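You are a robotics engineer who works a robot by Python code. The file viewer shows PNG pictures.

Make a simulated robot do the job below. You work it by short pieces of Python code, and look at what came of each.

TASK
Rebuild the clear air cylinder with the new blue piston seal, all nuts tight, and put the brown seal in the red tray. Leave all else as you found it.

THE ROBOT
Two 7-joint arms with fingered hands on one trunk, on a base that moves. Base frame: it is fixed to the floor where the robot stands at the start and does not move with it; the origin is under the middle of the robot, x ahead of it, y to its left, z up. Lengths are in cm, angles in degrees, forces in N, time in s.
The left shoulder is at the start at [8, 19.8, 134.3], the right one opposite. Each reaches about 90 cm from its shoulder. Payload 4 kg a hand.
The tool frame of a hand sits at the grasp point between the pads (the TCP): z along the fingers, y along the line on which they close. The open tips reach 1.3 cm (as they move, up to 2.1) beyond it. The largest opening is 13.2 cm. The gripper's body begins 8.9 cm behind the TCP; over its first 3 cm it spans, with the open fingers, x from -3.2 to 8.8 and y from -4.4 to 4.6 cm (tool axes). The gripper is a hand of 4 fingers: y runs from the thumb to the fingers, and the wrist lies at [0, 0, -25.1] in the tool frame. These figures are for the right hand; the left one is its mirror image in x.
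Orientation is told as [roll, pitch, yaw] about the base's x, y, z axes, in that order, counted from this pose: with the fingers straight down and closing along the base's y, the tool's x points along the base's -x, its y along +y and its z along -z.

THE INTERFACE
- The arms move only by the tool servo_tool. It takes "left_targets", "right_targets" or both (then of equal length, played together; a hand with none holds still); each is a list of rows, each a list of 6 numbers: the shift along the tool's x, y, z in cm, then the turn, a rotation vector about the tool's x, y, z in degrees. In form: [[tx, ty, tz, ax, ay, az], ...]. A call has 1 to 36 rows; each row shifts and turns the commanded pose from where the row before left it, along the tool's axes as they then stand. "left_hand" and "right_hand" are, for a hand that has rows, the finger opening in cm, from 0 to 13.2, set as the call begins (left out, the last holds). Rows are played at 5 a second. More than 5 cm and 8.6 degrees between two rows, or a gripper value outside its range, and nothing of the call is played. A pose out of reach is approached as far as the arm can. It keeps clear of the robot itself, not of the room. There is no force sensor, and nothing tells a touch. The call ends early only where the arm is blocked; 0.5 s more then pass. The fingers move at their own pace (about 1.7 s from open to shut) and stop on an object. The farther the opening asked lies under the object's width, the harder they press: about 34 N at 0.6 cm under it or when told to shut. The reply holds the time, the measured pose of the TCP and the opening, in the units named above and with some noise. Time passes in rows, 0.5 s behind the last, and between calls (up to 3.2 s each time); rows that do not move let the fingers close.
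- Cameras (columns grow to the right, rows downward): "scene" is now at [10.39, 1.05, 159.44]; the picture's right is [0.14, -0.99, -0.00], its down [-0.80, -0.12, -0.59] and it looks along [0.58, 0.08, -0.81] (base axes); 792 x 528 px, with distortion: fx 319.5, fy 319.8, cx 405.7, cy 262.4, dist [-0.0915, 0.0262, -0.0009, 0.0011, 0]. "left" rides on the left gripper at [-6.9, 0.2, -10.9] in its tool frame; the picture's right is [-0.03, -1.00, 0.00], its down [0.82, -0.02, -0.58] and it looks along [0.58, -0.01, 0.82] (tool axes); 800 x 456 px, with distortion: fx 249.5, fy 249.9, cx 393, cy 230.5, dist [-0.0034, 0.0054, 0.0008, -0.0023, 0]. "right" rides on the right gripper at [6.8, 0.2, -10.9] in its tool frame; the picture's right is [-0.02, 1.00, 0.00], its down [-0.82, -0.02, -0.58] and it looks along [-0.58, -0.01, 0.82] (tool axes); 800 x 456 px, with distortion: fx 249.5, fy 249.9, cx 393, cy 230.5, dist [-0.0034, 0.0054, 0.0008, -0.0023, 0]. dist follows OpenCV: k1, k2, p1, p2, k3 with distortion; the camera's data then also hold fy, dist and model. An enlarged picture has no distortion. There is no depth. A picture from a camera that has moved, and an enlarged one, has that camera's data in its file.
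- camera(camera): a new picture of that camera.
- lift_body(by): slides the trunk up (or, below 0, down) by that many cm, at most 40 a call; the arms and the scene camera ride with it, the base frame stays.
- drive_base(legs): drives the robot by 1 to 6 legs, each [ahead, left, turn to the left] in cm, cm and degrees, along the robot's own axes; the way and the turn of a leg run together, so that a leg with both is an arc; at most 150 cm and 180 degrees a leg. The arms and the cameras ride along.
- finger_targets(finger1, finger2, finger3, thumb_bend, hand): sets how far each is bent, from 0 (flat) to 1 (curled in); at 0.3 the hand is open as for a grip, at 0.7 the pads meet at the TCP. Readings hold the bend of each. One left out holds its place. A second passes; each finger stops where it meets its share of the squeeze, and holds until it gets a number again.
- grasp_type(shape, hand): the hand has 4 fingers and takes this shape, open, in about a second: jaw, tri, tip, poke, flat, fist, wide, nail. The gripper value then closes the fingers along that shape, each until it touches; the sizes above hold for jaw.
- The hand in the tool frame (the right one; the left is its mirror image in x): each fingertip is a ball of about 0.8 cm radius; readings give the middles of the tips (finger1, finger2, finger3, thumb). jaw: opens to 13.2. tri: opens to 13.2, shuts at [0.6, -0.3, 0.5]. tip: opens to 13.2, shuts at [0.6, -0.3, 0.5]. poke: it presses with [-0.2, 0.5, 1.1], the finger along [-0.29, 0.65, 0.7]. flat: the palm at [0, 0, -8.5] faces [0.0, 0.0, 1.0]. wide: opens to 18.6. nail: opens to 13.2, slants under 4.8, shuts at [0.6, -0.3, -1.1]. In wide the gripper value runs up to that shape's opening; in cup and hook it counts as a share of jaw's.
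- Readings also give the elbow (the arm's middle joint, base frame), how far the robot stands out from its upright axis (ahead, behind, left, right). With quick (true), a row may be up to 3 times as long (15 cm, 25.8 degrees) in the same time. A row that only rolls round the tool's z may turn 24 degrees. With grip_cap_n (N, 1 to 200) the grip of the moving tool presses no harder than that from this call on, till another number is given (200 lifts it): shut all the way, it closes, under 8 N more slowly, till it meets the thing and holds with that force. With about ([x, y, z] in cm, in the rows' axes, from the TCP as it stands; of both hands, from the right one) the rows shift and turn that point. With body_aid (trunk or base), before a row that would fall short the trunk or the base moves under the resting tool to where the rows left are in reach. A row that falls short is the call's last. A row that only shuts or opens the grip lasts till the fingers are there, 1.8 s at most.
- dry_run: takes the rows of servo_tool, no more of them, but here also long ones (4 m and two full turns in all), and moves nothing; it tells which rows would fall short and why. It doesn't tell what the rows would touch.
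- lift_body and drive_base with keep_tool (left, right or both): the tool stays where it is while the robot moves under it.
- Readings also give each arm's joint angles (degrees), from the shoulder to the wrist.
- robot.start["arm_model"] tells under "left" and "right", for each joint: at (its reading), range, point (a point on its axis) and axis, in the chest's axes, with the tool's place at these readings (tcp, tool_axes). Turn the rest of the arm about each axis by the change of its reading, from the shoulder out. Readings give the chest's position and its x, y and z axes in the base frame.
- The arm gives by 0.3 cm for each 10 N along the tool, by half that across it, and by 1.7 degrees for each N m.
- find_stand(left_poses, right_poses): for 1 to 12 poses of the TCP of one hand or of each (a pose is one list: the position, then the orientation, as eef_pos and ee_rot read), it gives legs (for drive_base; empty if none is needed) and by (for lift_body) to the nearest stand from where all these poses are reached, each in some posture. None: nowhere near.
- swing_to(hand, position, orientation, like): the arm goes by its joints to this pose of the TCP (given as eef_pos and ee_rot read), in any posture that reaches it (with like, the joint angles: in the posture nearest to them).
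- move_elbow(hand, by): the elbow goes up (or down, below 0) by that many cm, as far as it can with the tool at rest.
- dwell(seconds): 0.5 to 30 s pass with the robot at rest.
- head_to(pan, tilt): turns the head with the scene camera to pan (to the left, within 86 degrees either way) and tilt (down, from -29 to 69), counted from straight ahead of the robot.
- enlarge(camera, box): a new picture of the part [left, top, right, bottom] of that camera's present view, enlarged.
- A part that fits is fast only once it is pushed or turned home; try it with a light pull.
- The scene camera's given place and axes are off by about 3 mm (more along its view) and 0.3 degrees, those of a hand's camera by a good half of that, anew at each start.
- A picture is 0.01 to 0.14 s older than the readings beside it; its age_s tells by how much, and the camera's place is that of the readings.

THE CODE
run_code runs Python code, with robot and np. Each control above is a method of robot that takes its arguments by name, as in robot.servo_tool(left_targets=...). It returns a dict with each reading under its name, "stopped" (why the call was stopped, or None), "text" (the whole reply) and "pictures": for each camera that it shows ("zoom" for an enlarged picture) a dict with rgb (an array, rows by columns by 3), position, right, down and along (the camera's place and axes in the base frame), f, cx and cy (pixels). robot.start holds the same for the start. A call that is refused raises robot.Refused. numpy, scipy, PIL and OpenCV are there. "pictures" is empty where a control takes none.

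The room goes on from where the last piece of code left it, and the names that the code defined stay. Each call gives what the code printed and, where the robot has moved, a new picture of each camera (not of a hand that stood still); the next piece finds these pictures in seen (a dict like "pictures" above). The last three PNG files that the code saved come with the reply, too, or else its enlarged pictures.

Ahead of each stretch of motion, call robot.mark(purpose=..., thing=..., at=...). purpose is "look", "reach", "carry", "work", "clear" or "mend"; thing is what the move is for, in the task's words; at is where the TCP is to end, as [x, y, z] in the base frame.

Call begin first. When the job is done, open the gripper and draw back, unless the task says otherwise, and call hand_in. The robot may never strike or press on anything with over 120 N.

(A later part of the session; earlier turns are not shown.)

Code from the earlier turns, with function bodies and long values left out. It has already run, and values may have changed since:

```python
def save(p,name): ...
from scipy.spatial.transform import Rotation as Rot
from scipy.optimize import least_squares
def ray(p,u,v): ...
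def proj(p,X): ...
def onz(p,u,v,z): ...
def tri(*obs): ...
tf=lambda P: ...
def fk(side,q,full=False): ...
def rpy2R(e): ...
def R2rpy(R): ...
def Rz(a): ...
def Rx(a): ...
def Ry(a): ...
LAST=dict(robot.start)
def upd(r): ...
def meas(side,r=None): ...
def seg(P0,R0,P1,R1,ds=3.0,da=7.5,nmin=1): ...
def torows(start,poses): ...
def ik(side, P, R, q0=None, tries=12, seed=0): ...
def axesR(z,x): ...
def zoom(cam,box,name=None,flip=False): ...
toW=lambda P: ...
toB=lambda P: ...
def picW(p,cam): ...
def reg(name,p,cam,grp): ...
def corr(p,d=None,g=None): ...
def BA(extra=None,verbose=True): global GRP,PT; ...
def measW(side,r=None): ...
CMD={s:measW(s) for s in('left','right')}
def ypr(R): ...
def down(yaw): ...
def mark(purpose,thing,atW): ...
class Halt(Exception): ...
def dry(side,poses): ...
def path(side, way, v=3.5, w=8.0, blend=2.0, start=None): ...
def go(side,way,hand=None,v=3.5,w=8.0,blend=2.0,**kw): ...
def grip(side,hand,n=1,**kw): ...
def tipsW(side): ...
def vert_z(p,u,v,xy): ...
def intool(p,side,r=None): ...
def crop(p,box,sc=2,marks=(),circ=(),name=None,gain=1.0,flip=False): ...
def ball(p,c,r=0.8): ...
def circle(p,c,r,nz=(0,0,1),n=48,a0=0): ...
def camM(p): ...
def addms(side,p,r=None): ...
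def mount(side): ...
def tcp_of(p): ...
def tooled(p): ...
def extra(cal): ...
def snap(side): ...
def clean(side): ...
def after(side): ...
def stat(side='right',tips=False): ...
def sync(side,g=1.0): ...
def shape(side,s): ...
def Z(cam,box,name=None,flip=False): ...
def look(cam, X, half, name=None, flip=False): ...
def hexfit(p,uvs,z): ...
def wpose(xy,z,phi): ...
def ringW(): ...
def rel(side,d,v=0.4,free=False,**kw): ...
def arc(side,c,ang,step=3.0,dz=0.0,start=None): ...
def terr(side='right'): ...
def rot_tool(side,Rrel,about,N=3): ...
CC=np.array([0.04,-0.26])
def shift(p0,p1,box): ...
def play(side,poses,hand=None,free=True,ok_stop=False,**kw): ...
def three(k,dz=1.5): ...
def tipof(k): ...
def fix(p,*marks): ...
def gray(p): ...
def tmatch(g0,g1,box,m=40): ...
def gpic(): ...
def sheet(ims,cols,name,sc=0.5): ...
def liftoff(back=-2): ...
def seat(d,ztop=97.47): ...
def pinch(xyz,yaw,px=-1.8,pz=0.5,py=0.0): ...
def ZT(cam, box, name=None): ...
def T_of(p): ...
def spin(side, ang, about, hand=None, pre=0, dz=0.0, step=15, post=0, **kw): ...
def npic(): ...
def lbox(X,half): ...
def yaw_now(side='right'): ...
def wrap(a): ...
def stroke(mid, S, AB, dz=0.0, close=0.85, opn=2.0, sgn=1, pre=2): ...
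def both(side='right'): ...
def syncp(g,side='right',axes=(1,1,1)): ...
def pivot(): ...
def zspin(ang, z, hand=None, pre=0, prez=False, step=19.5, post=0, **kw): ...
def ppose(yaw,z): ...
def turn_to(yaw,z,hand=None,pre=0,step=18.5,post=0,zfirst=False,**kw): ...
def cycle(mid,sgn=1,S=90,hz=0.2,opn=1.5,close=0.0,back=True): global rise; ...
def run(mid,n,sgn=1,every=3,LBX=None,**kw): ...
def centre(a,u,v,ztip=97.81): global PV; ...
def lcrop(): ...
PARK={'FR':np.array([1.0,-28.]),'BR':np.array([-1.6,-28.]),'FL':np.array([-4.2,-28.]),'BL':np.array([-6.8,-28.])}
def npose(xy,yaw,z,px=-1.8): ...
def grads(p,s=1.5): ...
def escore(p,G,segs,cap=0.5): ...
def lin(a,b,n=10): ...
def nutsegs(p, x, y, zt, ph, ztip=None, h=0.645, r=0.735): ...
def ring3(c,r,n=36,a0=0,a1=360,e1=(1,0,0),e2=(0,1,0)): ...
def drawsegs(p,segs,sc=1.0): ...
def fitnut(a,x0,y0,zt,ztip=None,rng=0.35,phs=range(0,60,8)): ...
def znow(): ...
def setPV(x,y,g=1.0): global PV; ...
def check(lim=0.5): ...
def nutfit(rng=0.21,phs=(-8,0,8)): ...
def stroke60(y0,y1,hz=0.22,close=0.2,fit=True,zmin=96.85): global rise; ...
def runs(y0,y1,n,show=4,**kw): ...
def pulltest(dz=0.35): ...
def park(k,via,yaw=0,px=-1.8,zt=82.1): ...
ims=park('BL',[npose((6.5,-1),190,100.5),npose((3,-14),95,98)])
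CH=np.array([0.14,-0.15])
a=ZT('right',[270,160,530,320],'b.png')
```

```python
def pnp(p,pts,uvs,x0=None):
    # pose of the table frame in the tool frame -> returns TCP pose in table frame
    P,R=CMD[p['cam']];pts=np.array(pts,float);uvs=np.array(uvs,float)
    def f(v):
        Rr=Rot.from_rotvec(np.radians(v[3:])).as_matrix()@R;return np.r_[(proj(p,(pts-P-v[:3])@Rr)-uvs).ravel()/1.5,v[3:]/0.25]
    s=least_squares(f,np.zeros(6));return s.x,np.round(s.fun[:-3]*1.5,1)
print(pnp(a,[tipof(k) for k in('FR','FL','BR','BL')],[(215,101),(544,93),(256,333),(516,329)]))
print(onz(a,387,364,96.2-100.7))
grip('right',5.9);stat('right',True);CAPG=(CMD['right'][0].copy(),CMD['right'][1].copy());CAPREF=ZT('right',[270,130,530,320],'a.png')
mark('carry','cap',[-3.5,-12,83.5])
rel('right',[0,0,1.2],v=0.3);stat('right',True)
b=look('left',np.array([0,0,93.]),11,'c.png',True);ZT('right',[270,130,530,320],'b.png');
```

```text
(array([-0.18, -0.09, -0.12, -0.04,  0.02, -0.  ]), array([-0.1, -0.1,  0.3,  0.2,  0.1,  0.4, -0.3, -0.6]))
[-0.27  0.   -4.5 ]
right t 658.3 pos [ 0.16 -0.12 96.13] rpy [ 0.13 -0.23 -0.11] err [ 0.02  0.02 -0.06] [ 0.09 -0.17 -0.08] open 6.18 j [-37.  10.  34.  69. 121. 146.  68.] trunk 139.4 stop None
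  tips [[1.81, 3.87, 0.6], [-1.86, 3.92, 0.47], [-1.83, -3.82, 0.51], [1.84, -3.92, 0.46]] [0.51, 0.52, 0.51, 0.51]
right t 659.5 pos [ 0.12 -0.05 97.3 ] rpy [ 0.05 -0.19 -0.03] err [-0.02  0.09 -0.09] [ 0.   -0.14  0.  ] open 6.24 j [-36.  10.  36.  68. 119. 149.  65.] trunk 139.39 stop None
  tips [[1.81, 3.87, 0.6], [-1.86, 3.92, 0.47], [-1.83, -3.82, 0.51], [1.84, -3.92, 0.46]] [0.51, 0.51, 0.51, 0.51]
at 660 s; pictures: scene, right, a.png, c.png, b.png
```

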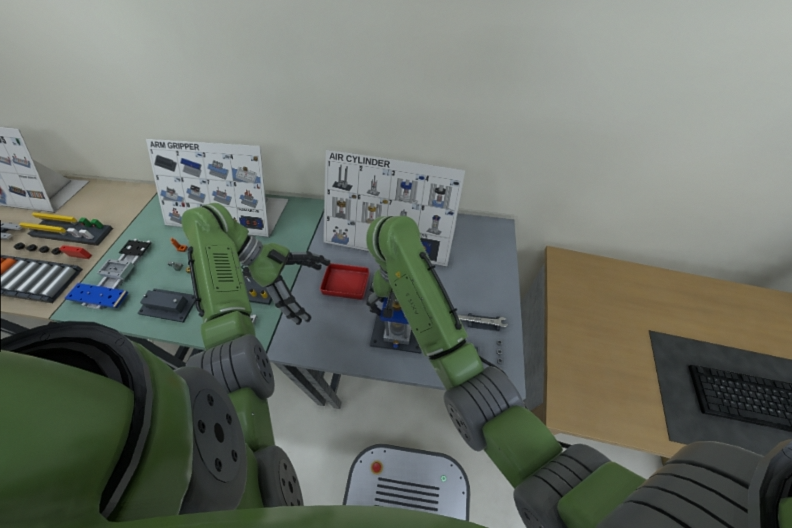

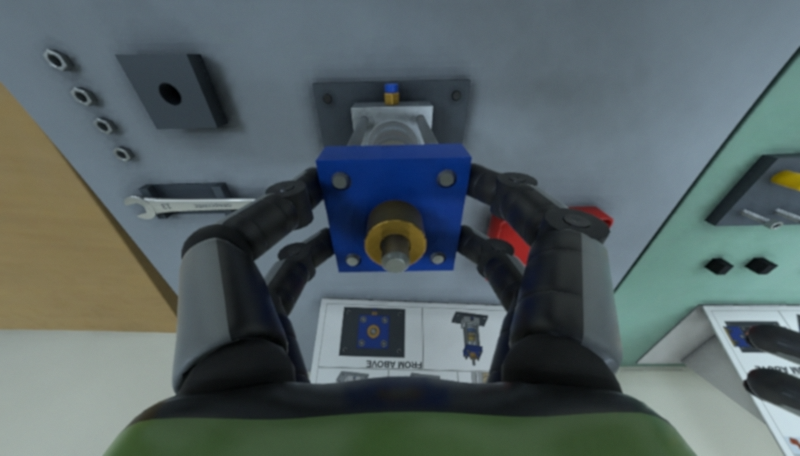

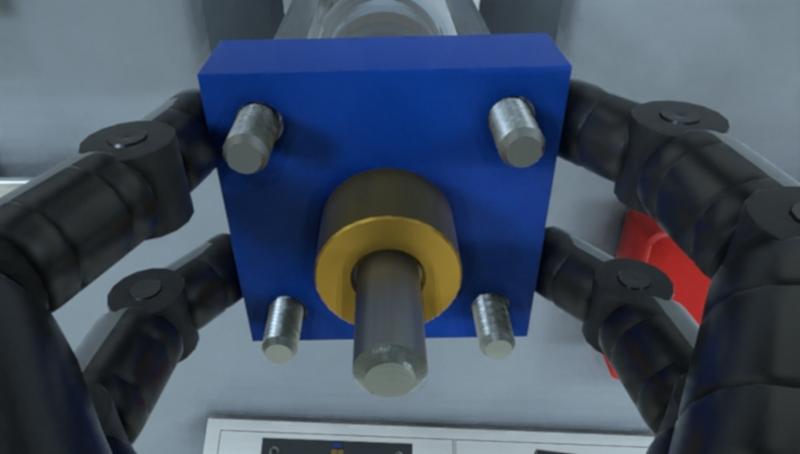

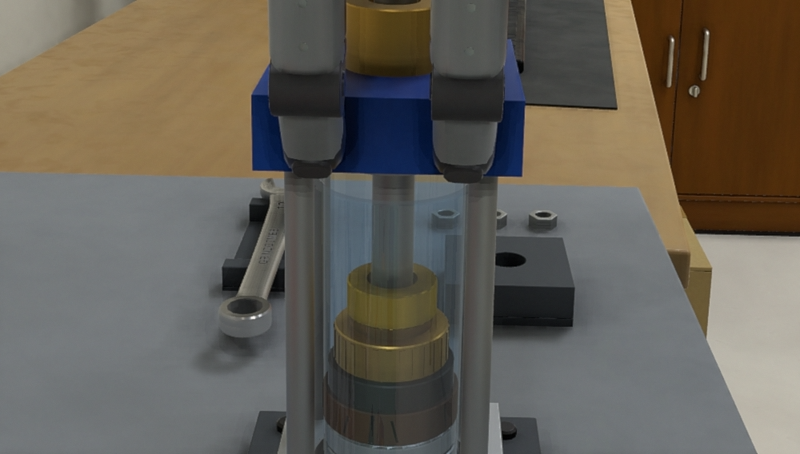

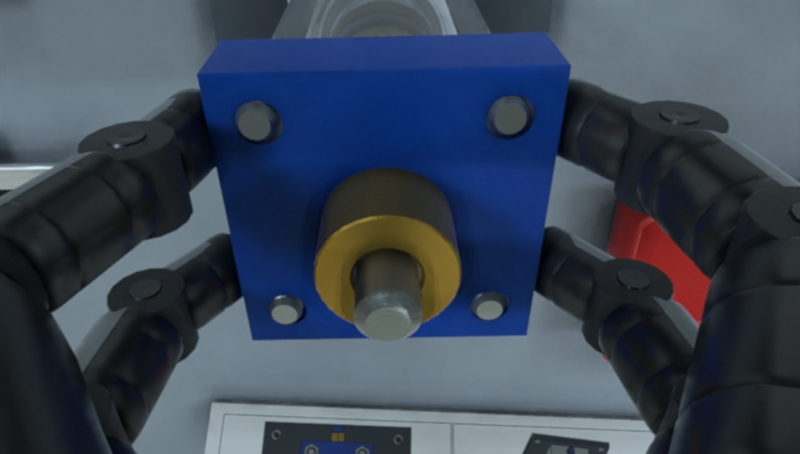

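```python
P,R=CMD['right'];go('right',[(P+[0,0,6.4],R)],v=0.7,blend=1,free=False);stat('right',True)
b=look('left',np.array([0,0,99.]),8,'c.png',True);c=look('left',np.array([0,0,90.]),10,'b.png');Lstack=c
```

```text
right t 662.3 pos [  0.22   0.   103.82] rpy [ 0.15 -0.19 -0.08] err [0.07 0.14 0.02] [ 0.11 -0.14 -0.05] open 6.24 j [-36.   6.  56.  57. 106. 164.  53.] trunk 139.39 stop None
  tips [[1.81, 3.87, 0.6], [-1.86, 3.92, 0.47], [-1.83, -3.82, 0.51], [1.84, -3.92, 0.46]] [0.51, 0.51, 0.51, 0.51]
at 662 s; pictures: scene, right, c.png, b.png
```

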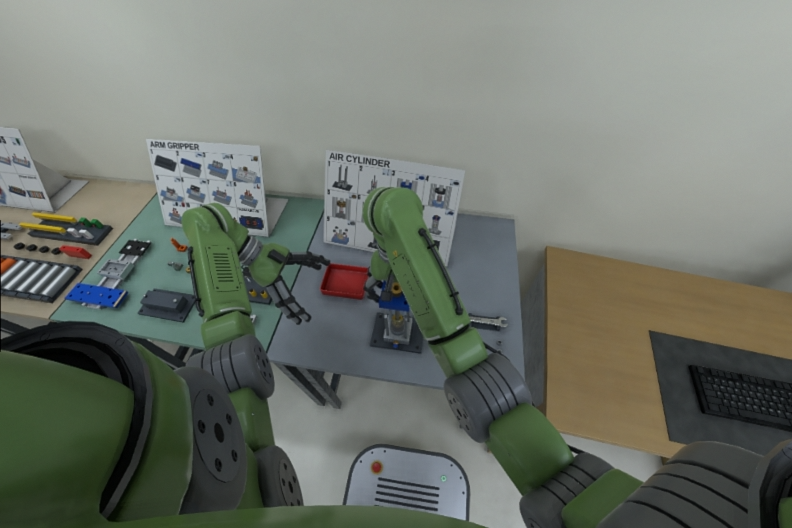

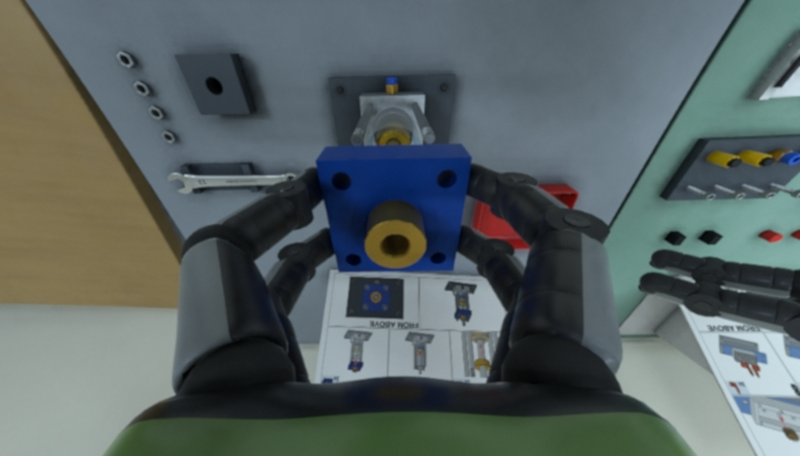

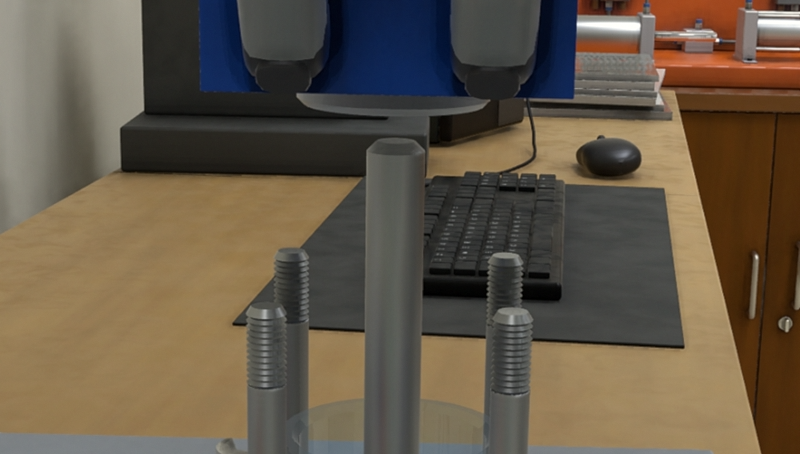

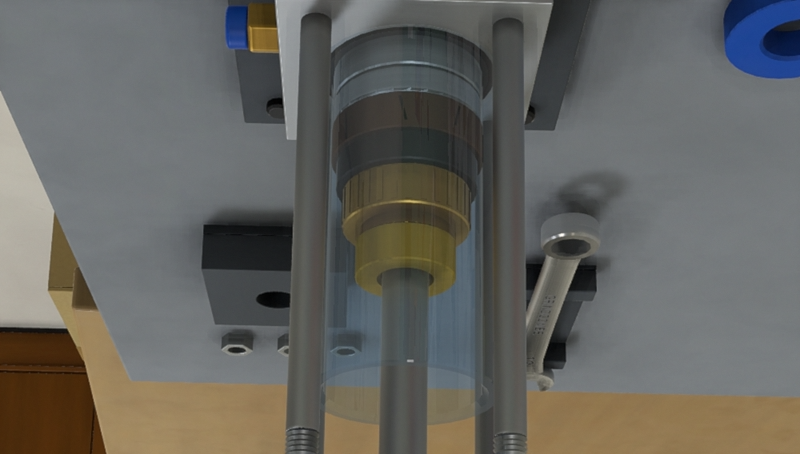

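```python
CAPP=np.array([-3.5,-11.9])
mark('carry','cap',np.r_[CAPP,84.0])
P,R=CMD['right']
go('right',[(P+[0,-1,0.5],R),(np.array([-2,-9,104.]),down(15)),(np.r_[CAPP,96.],down(70)),(np.r_[CAPP,89.],down(90)),(np.r_[CAPP,84.8],down(90))],v=2.5,w=8);stat('right',True)
for z in(84.35,84.15,84.0):
    play('right',[(np.r_[CAPP,z],down(90))],free=False);e=both()-CMD['right'][0];print(z,e)
    if e[2]>0.12: break
ZT('right',[200,100,600,328],'a.png');b=look('left',np.r_[CAPP,83.],7,'c.png',True)
```

```text
right t 666.3 pos [ -3.48 -12.05  84.88] rpy [ 0.08  0.22 89.94] err [ 0.01 -0.11  0.06] [-0.17  0.06 -0.05] open 6.24 j [-25. -18.  50.  62. 141. 116. -13.] trunk 139.4 stop None
  tips [[1.81, 3.87, 0.6], [-1.86, 3.92, 0.47], [-1.83, -3.82, 0.51], [1.84, -3.92, 0.46]] [0.51, 0.51, 0.51, 0.51]
84.35 [-0.05 -0.03 -0.04]
84.15 [-0.05  0.02  0.02]
84.0 [-0.06  0.01  0.15]
at 668 s; pictures: scene, right, a.png, c.png
```

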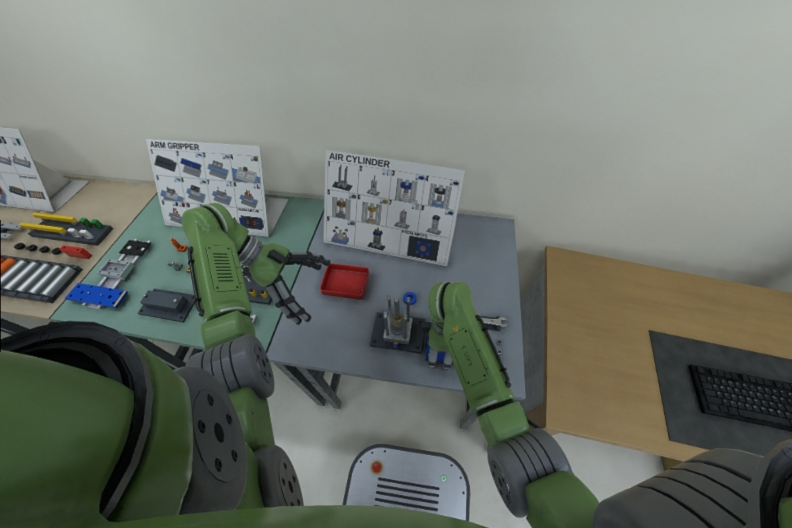

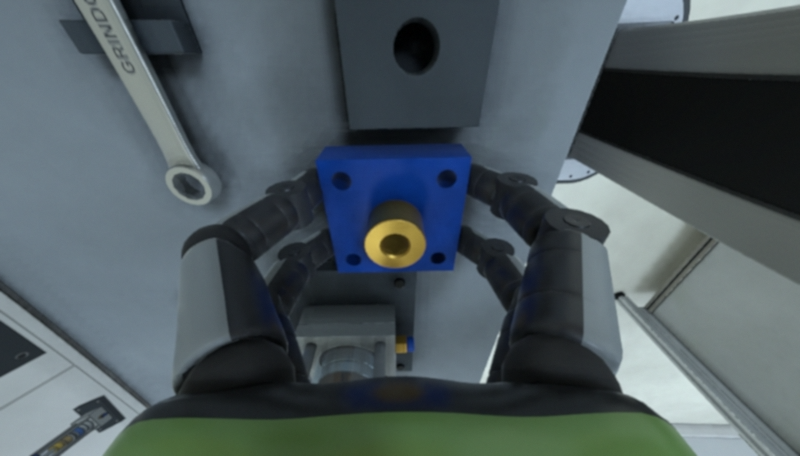

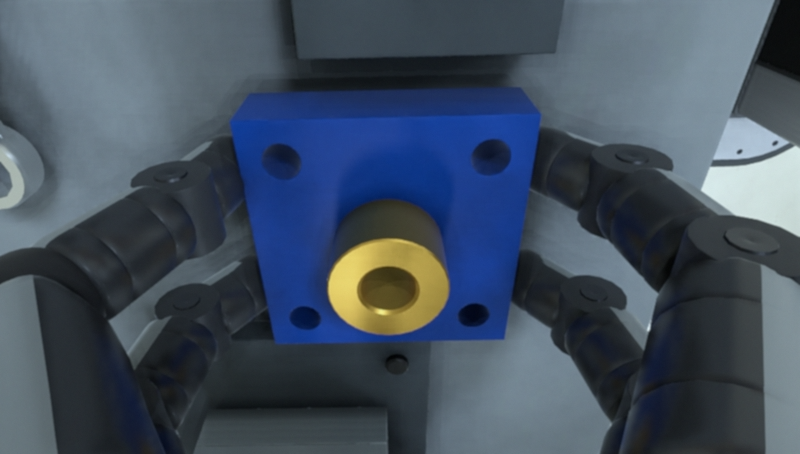

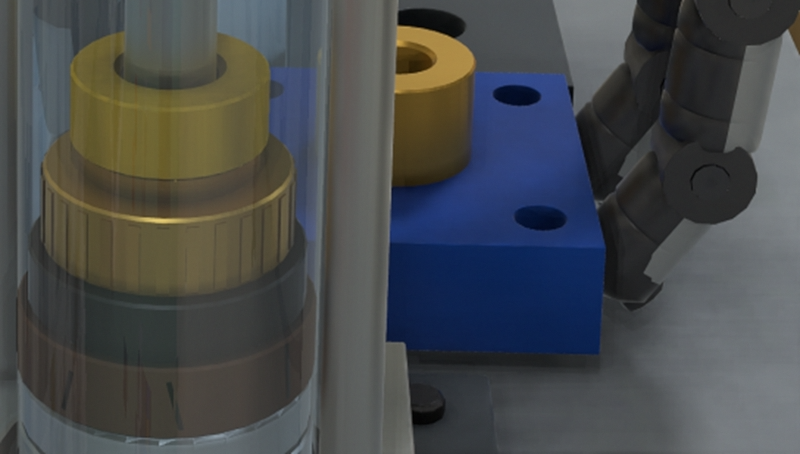

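```python
grip('right',8.4);CAPPARK=(CMD['right'][0].copy(),CMD['right'][1].copy(),both());CAPREF2=ZT('right',[270,130,530,320]);print(both())
CH=np.array([0.1,-0.17])
mark('reach','tube',np.r_[CH,94.1])
go('right',[(np.r_[CAPP,89.],down(90)),(np.array([-2,-9,102.]),down(60)),(np.r_[CH,103.5],down(45)),(np.r_[CH,99.8],down(45))],v=3,w=8);
go('right',[(np.r_[CH,98.],down(45))],hand=5.0,v=0.6,blend=1);stat('right',True)
a=ZT('right',[270,130,530,320],'a.png');b=look('left',np.array([0,0,90.]),11,'c.png',True)
P,R=CMD['right'];print(proj(a,(np.array([tipof(k) for k in('FR','FL','BR','BL')])-P)@R))
```

```text
[ -3.61 -11.91  83.99]
right t 673.7 pos [ 0.25 -0.17 97.95] rpy [-0.12 -0.02 45.22] err [ 0.11 -0.   -0.04] [-0.05 -0.07  0.16] open 4.74 j [-36.   4.  49.  57. 124. 143.  25.] trunk 139.78 stop None
  tips [[1.8, 3.01, 0.49], [-1.75, 3.1, 0.5], [-1.79, -3.13, 0.41], [1.78, -3.26, 0.56]] [0.57, 0.56, 0.56, 0.55]
[[382.88  48.32]
 [540.76 199.36]
 [233.08 205.78]
 [389.01 316.84]]
at 674 s; pictures: scene, right, a.png, c.png
```

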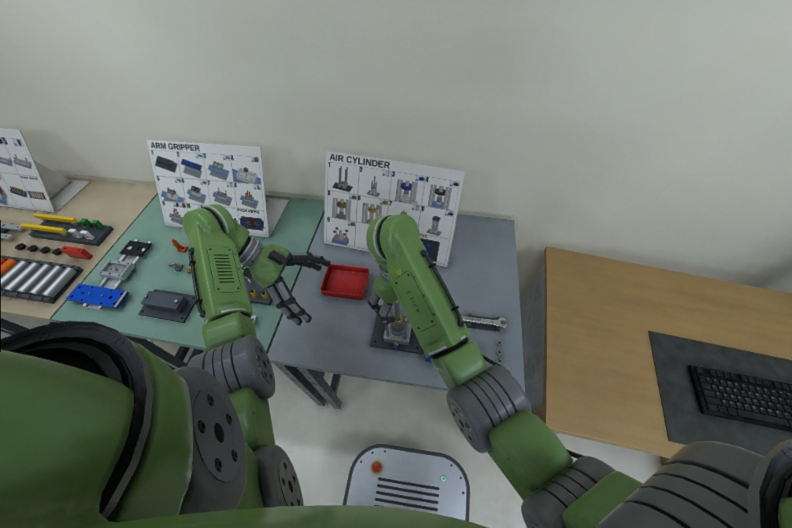

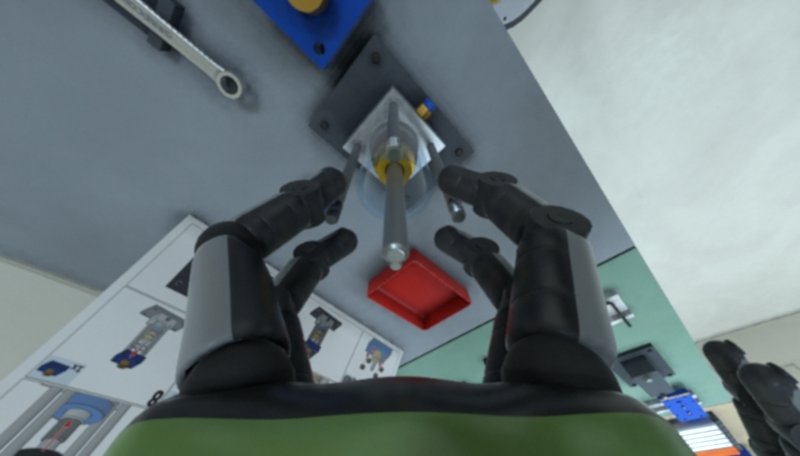

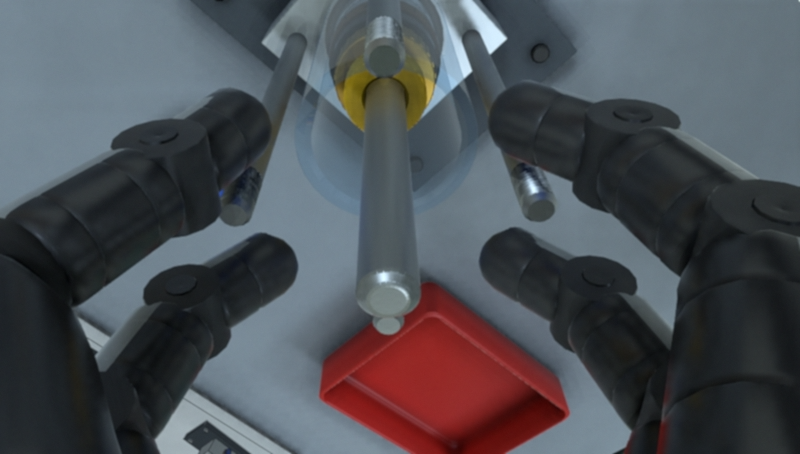

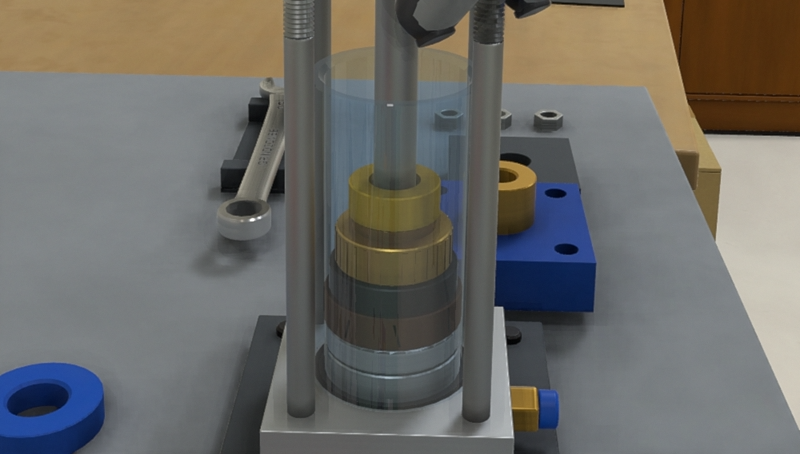

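```python
print(pnp(a,[tipof(k) for k in('FR','FL','BR','BL')],[(385,57),(539,208),(235,215),(388,325)]))
fl=lambda x,y:(799-x,453-y)
def side_r(p,xl,xr,y,c=CC):
    A_=vert_z(p,*fl(xl,y),c);B_=vert_z(p,*fl(xr,y),c);return round(np.linalg.norm(A_-B_)/2,2),((A_+B_)/2).round(2)
def front_z(p,x,y,r,c=CC): return round(vert_z(p,*fl(x,y),np.array(c)+[0,r])[2],2)
print('tube',side_r(b,315,478,75),front_z(b,392,410,2.1))
for nm,xl,xr,y,ys in [('yellow',348,441,181,(198,233)),('brass',335,454,230,(252,286)),('black',328,459,275,(288,318)),('brown',325,462,305,(320,350)),('flange',328,459,335,(351,374,400))]:
    r_,c_=side_r(b,xl,xr,y);print(nm,r_,c_,[front_z(b,393,v,r_) for v in ys])
```

```text
(array([-0.12, -0.13, -0.07, -0.03,  0.1 ,  0.12]), array([-1.2,  1.7,  1.6, -0. , -1.1, -1.1,  1.1, -1. ]))
tube (np.float64(2.21), array([ 0.13, -0.1 , 94.45])) 85.41
yellow 1.3 [ 0.16 -0.2  91.29] [np.float64(91.36), np.float64(90.33)]
brass 1.68 [ 0.14 -0.17 89.81] [np.float64(89.96), np.float64(88.95)]
black 1.86 [ 0.15 -0.15 88.42] [np.float64(88.99), np.float64(88.09)]
brown 1.96 [ 0.14 -0.14 87.48] [np.float64(88.09), np.float64(87.17)]
flange 1.89 [ 0.13 -0.15 86.51] [np.float64(87.1), np.float64(86.39), np.float64(85.58)]
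at 674 s; pictures: none, as the robot has not moved
```

```python
CH=np.array([0.16,-0.13])
go('right',[(np.r_[CH,94.1],down(45))],v=1.0,blend=1,free=False);stat()
grip('right',2.4,grip_cap_n=25);stat('right',True);TUBEG=(CMD['right'][0].copy(),both())
TUBEREF=ZT('right',[270,130,530,320],'a.png')
mark('carry','tube',[-8,9.5,90.6])
rel('right',[0,0,1.0],v=0.25);stat('right',True)
b=look('left',np.array([0,0,90.]),11,'c.png',True)
```

```text
right t 675.1 pos [-0.13 -0.06 94.03] rpy [-0.16 -0.01 45.27] err [-0.29  0.07 -0.07] [-0.11 -0.13  0.27] open 5.06 j [-37.   6.  41.  59. 130. 134.  31.] trunk 139.78 stop None
right t 676.2 pos [-0.13 -0.08 94.02] rpy [-0.16 -0.03 45.27] err [-0.29  0.05 -0.08] [-0.09 -0.13  0.27] open 3.29 j [-37.   6.  41.  59. 130. 134.  31.] trunk 139.78 stop None
  tips [[1.77, 2.21, 0.36], [-1.8, 2.14, 0.39], [-1.88, -2.3, 0.39], [1.9, -2.23, 0.36]] [0.62, 0.62, 0.61, 0.6]
right t 677.5 pos [ 0.2  -0.14 95.03] rpy [-0.19 -0.09 45.19] err [ 0.04 -0.01 -0.07] [-0.07 -0.2   0.19] open 3.27 j [-36.   5.  43.  59. 128. 137.  30.] trunk 139.78 stop None
  tips [[1.77, 2.21, 0.36], [-1.8, 2.14, 0.39], [-1.88, -2.3, 0.39], [1.9, -2.23, 0.36]] [0.62, 0.62, 0.61, 0.6]
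at 677 s; pictures: scene, right, a.png, c.png
```

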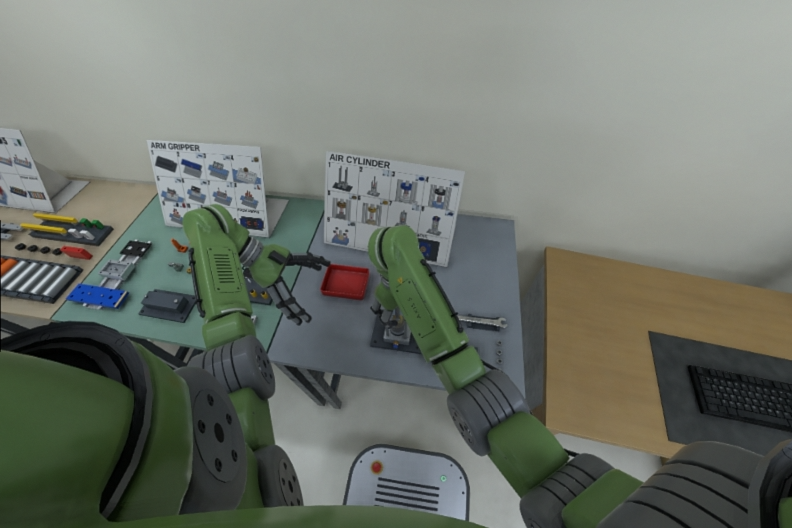

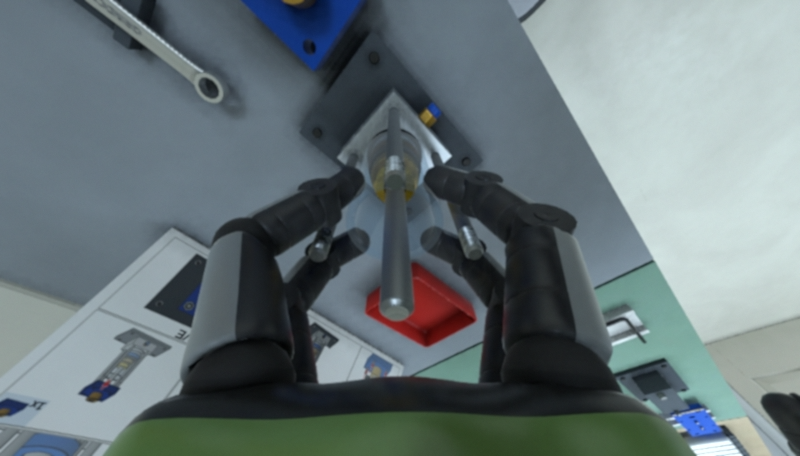

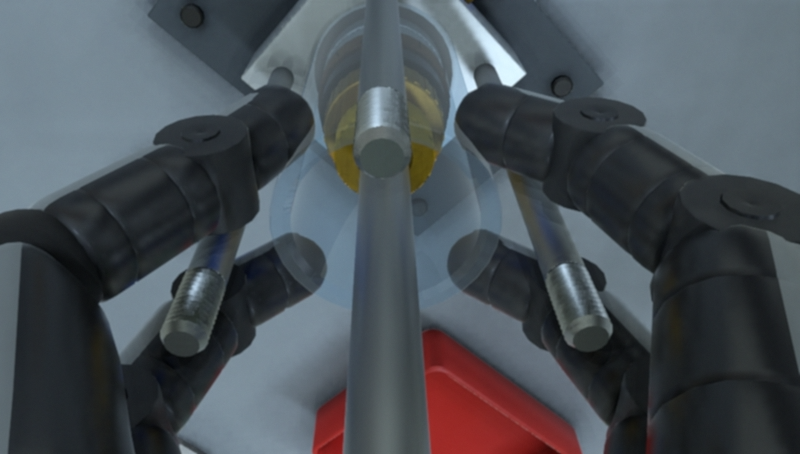

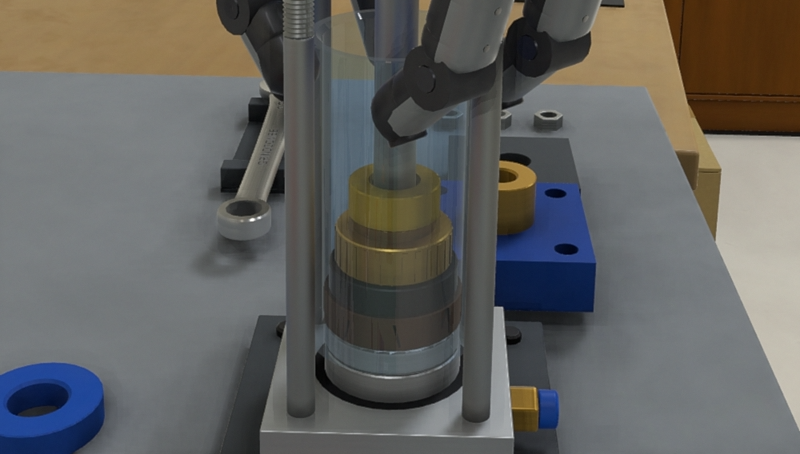

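```python
print(CMD)
p=robot.camera(camera='scene')['pictures']['scene']
from PIL import Image
Image.fromarray(p['rgb']).resize((1584,1056),Image.LANCZOS).save('s.png')
```

```text
{'left': (array([ -0.92,  19.76, 102.13]), array([[-0.  , -1.  , -0.  ],
       [-0.77,  0.  , -0.64],
       [ 0.64,  0.  , -0.77]])), 'right': (array([ 0.16, -0.13, 95.1 ]), array([[-0.71, -0.71,  0.  ],
       [-0.71,  0.71,  0.  ],
       [ 0.  ,  0.  , -1.  ]]))}
at 677 s; pictures: s.png
```

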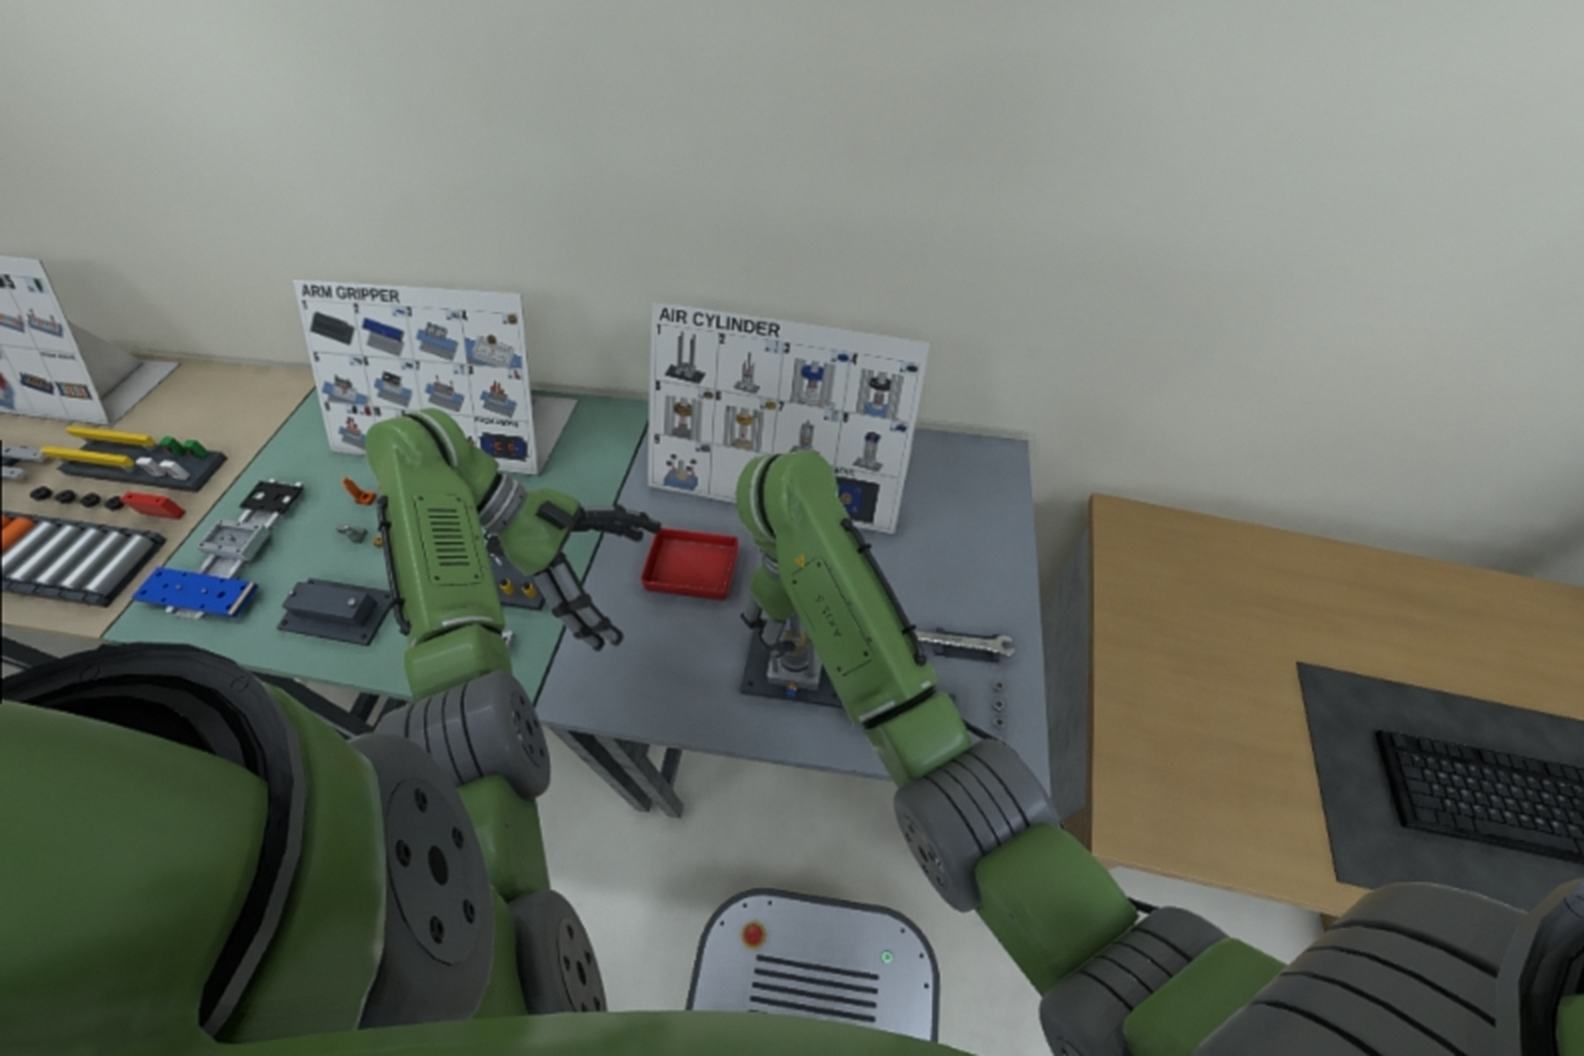

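```python
p=look('left',np.array([0,0,92.]),11,'l.png',flip=True)
```

```text
at 677 s; pictures: l.png
```

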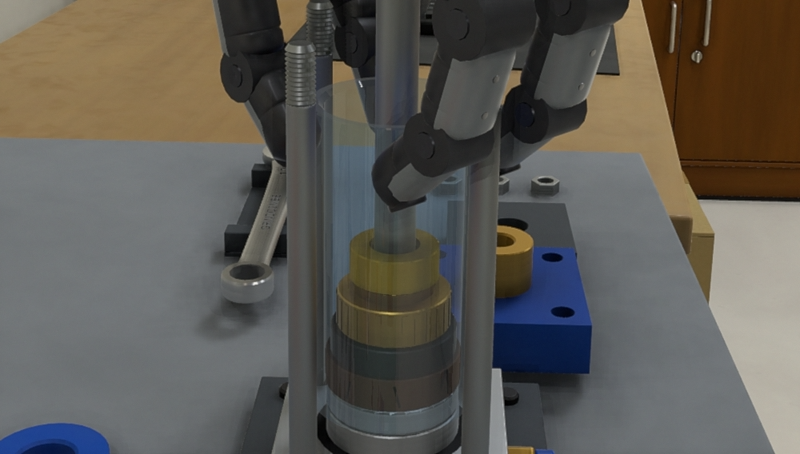

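```python
stat('right',True)
```

```text
right t 677.5 pos [ 0.2  -0.14 95.03] rpy [-0.19 -0.09 45.19] err [ 0.04 -0.01 -0.07] [-0.07 -0.2   0.19] open 3.27 j [-36.   5.  43.  59. 128. 137.  30.] trunk 139.78 stop None
  tips [[1.77, 2.21, 0.36], [-1.8, 2.14, 0.39], [-1.88, -2.3, 0.39], [1.9, -2.23, 0.36]] [0.62, 0.62, 0.61, 0.6]
at 677 s; pictures: none, as the robot has not moved
```

```python
TUBEPARK=np.array([-8,9.5])
R45=down(45)
P0=CMD['right'][0].copy()
ps=[(P0+[0,0,d],R45) for d in (0.4,0.9,1.5,2.2,3.1,4.3)]
way=[(np.array([P0[0],P0[1],112.0]),R45)]
ps+=path('right',way,v=2.0,blend=1.0,start=ps[-1])
dry('right',ps+path('right',[(np.r_[TUBEPARK,111.5],R45),(np.r_[TUBEPARK,92],R45)],start=ps[-1]))
mark('carry','tube',np.r_[TUBEPARK,90.5])
play('right',ps,free=False)
stat('right',True)
p=look('left',np.array([0,0,98.]),22,'l.png',flip=True)
```

```text
every row is in reach
right t 680.8 pos [  0.06  -0.05 111.97] rpy [-0.15 -0.07 45.36] err [-0.1   0.08 -0.03] [-0.06 -0.16  0.35] open 3.32 j [-37.   4.  83.  32. 104. 165.   6.] trunk 139.78 stop None
  tips [[1.77, 2.21, 0.36], [-1.8, 2.14, 0.39], [-1.82, -2.19, 0.44], [1.9, -2.23, 0.36]] [0.62, 0.62, 0.62, 0.6]
at 681 s; pictures: scene, right, l.png
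```

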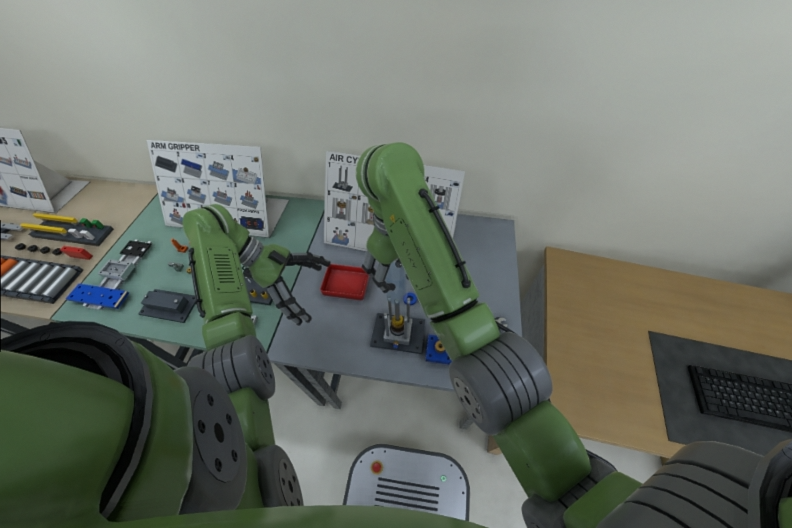

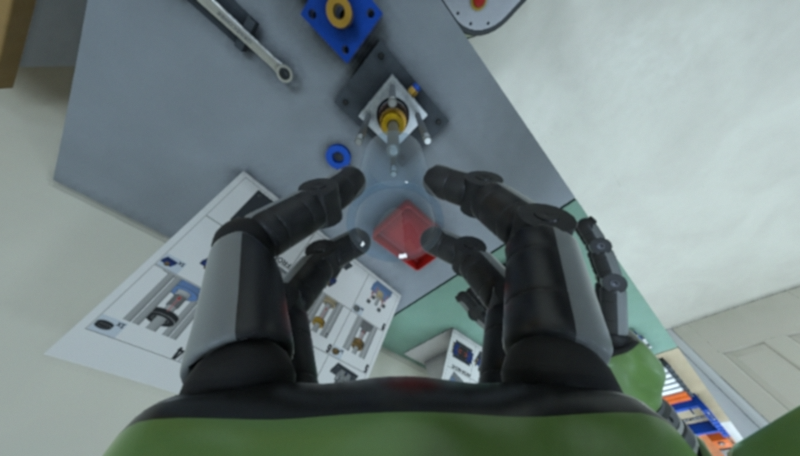

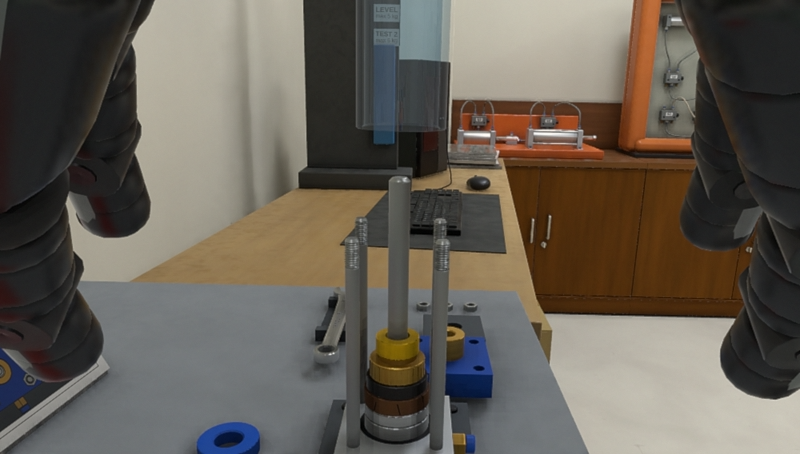

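```python
TUBEAIR=look('left',np.array([0,0,103.]),7,'m.png',flip=True)
go('right',[(np.r_[-3.0,3.5,111.5],R45),(np.r_[TUBEPARK,104],R45),(np.r_[TUBEPARK,91.2],R45)],v=3.0,blend=2.0)
stat('right',True)
p=look('left',np.r_[TUBEPARK,85.],8,'l.png',flip=True)
p=look('scene',np.r_[TUBEPARK,85.],10,'s.png')
```

```text
right t 683.7 pos [-8.09  9.53 91.13] rpy [-0.07  0.06 45.14] err [-0.07  0.02 -0.05] [-0.07 -0.    0.1 ] open 3.32 j [-52.   5.  48.  46. 138. 121.  55.] trunk 139.74 stop None
  tips [[1.77, 2.21, 0.36], [-1.8, 2.14, 0.39], [-1.82, -2.19, 0.44], [1.9, -2.23, 0.36]] [0.62, 0.62, 0.62, 0.6]
at 684 s; pictures: scene, right, m.png, l.png, s.png
```

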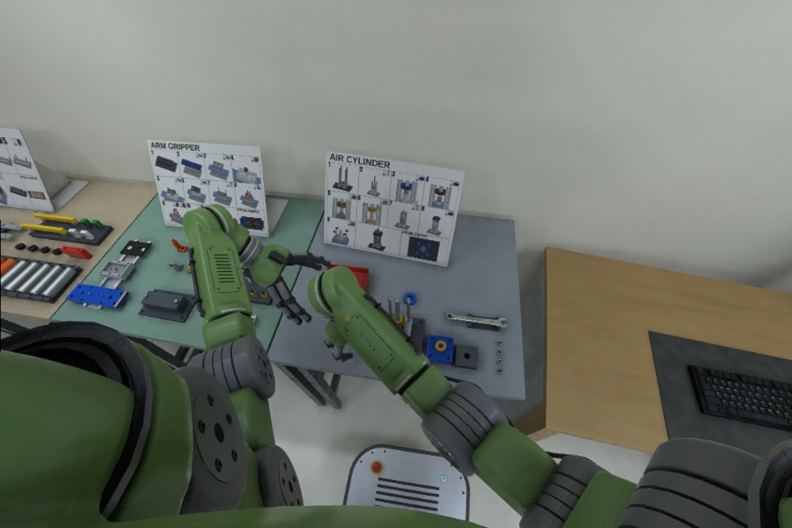

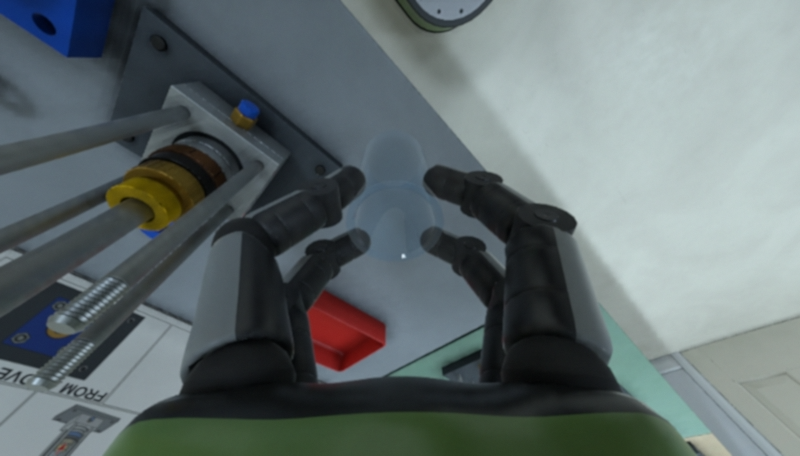

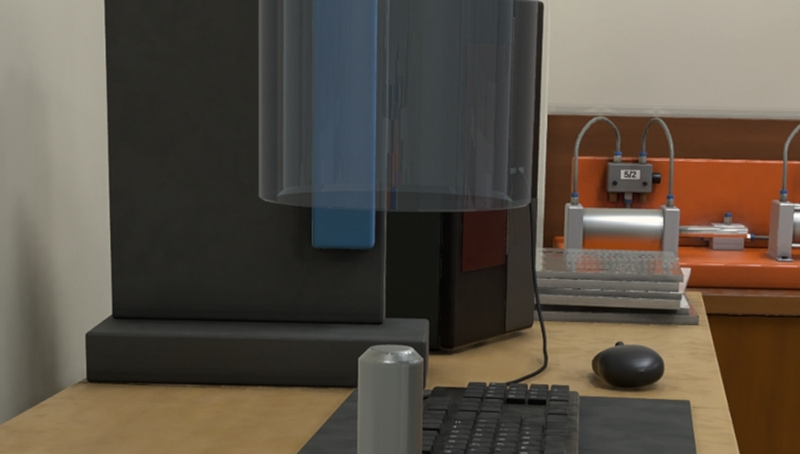

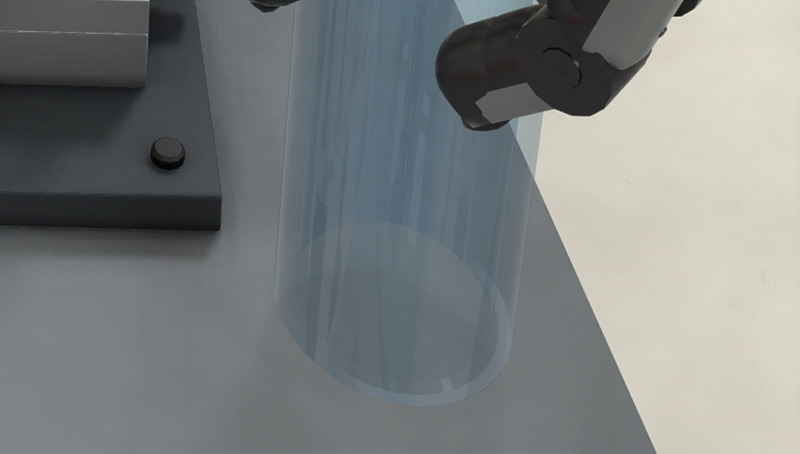

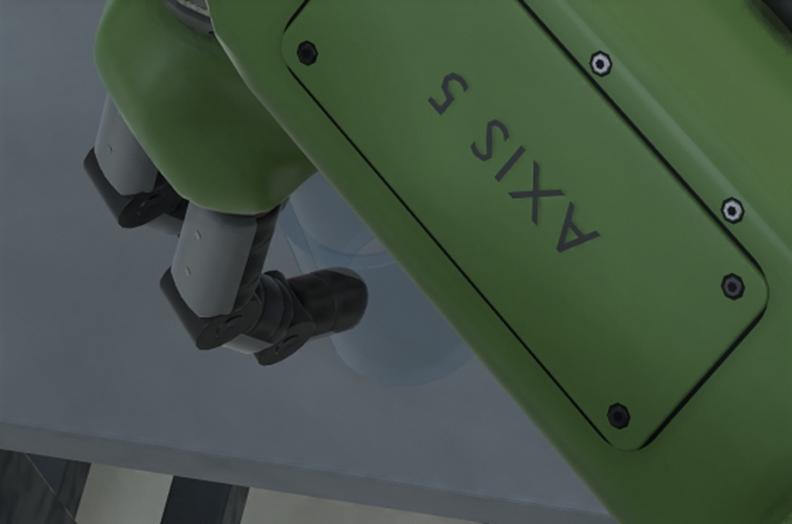

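```python
play('right',[(np.r_[TUBEPARK,z],R45) for z in (90.85,90.6,90.42,90.35)],free=False)
stat('right',True); print(both())
TUBEREF2=look('left',np.r_[TUBEPARK,85.],8,'l.png',flip=True)
a=zoom('scene',[325,155,395,215],'a.png');b=zoom('scene',[390,165,465,230],'b.png')
```

```text
right t 685.0 pos [-8.07  9.56 90.39] rpy [ 0.11 -0.04 45.27] err [-0.07  0.06  0.04] [0.11 0.05 0.27] open 3.32 j [-52.   5.  46.  46. 139. 120.  56.] trunk 139.74 stop None
  tips [[1.77, 2.21, 0.36], [-1.8, 2.14, 0.39], [-1.82, -2.19, 0.44], [1.9, -2.23, 0.36]] [0.62, 0.62, 0.62, 0.6]
[-8.15  9.57 90.37]
at 685 s; pictures: scene, right, l.png, a.png, b.png
```

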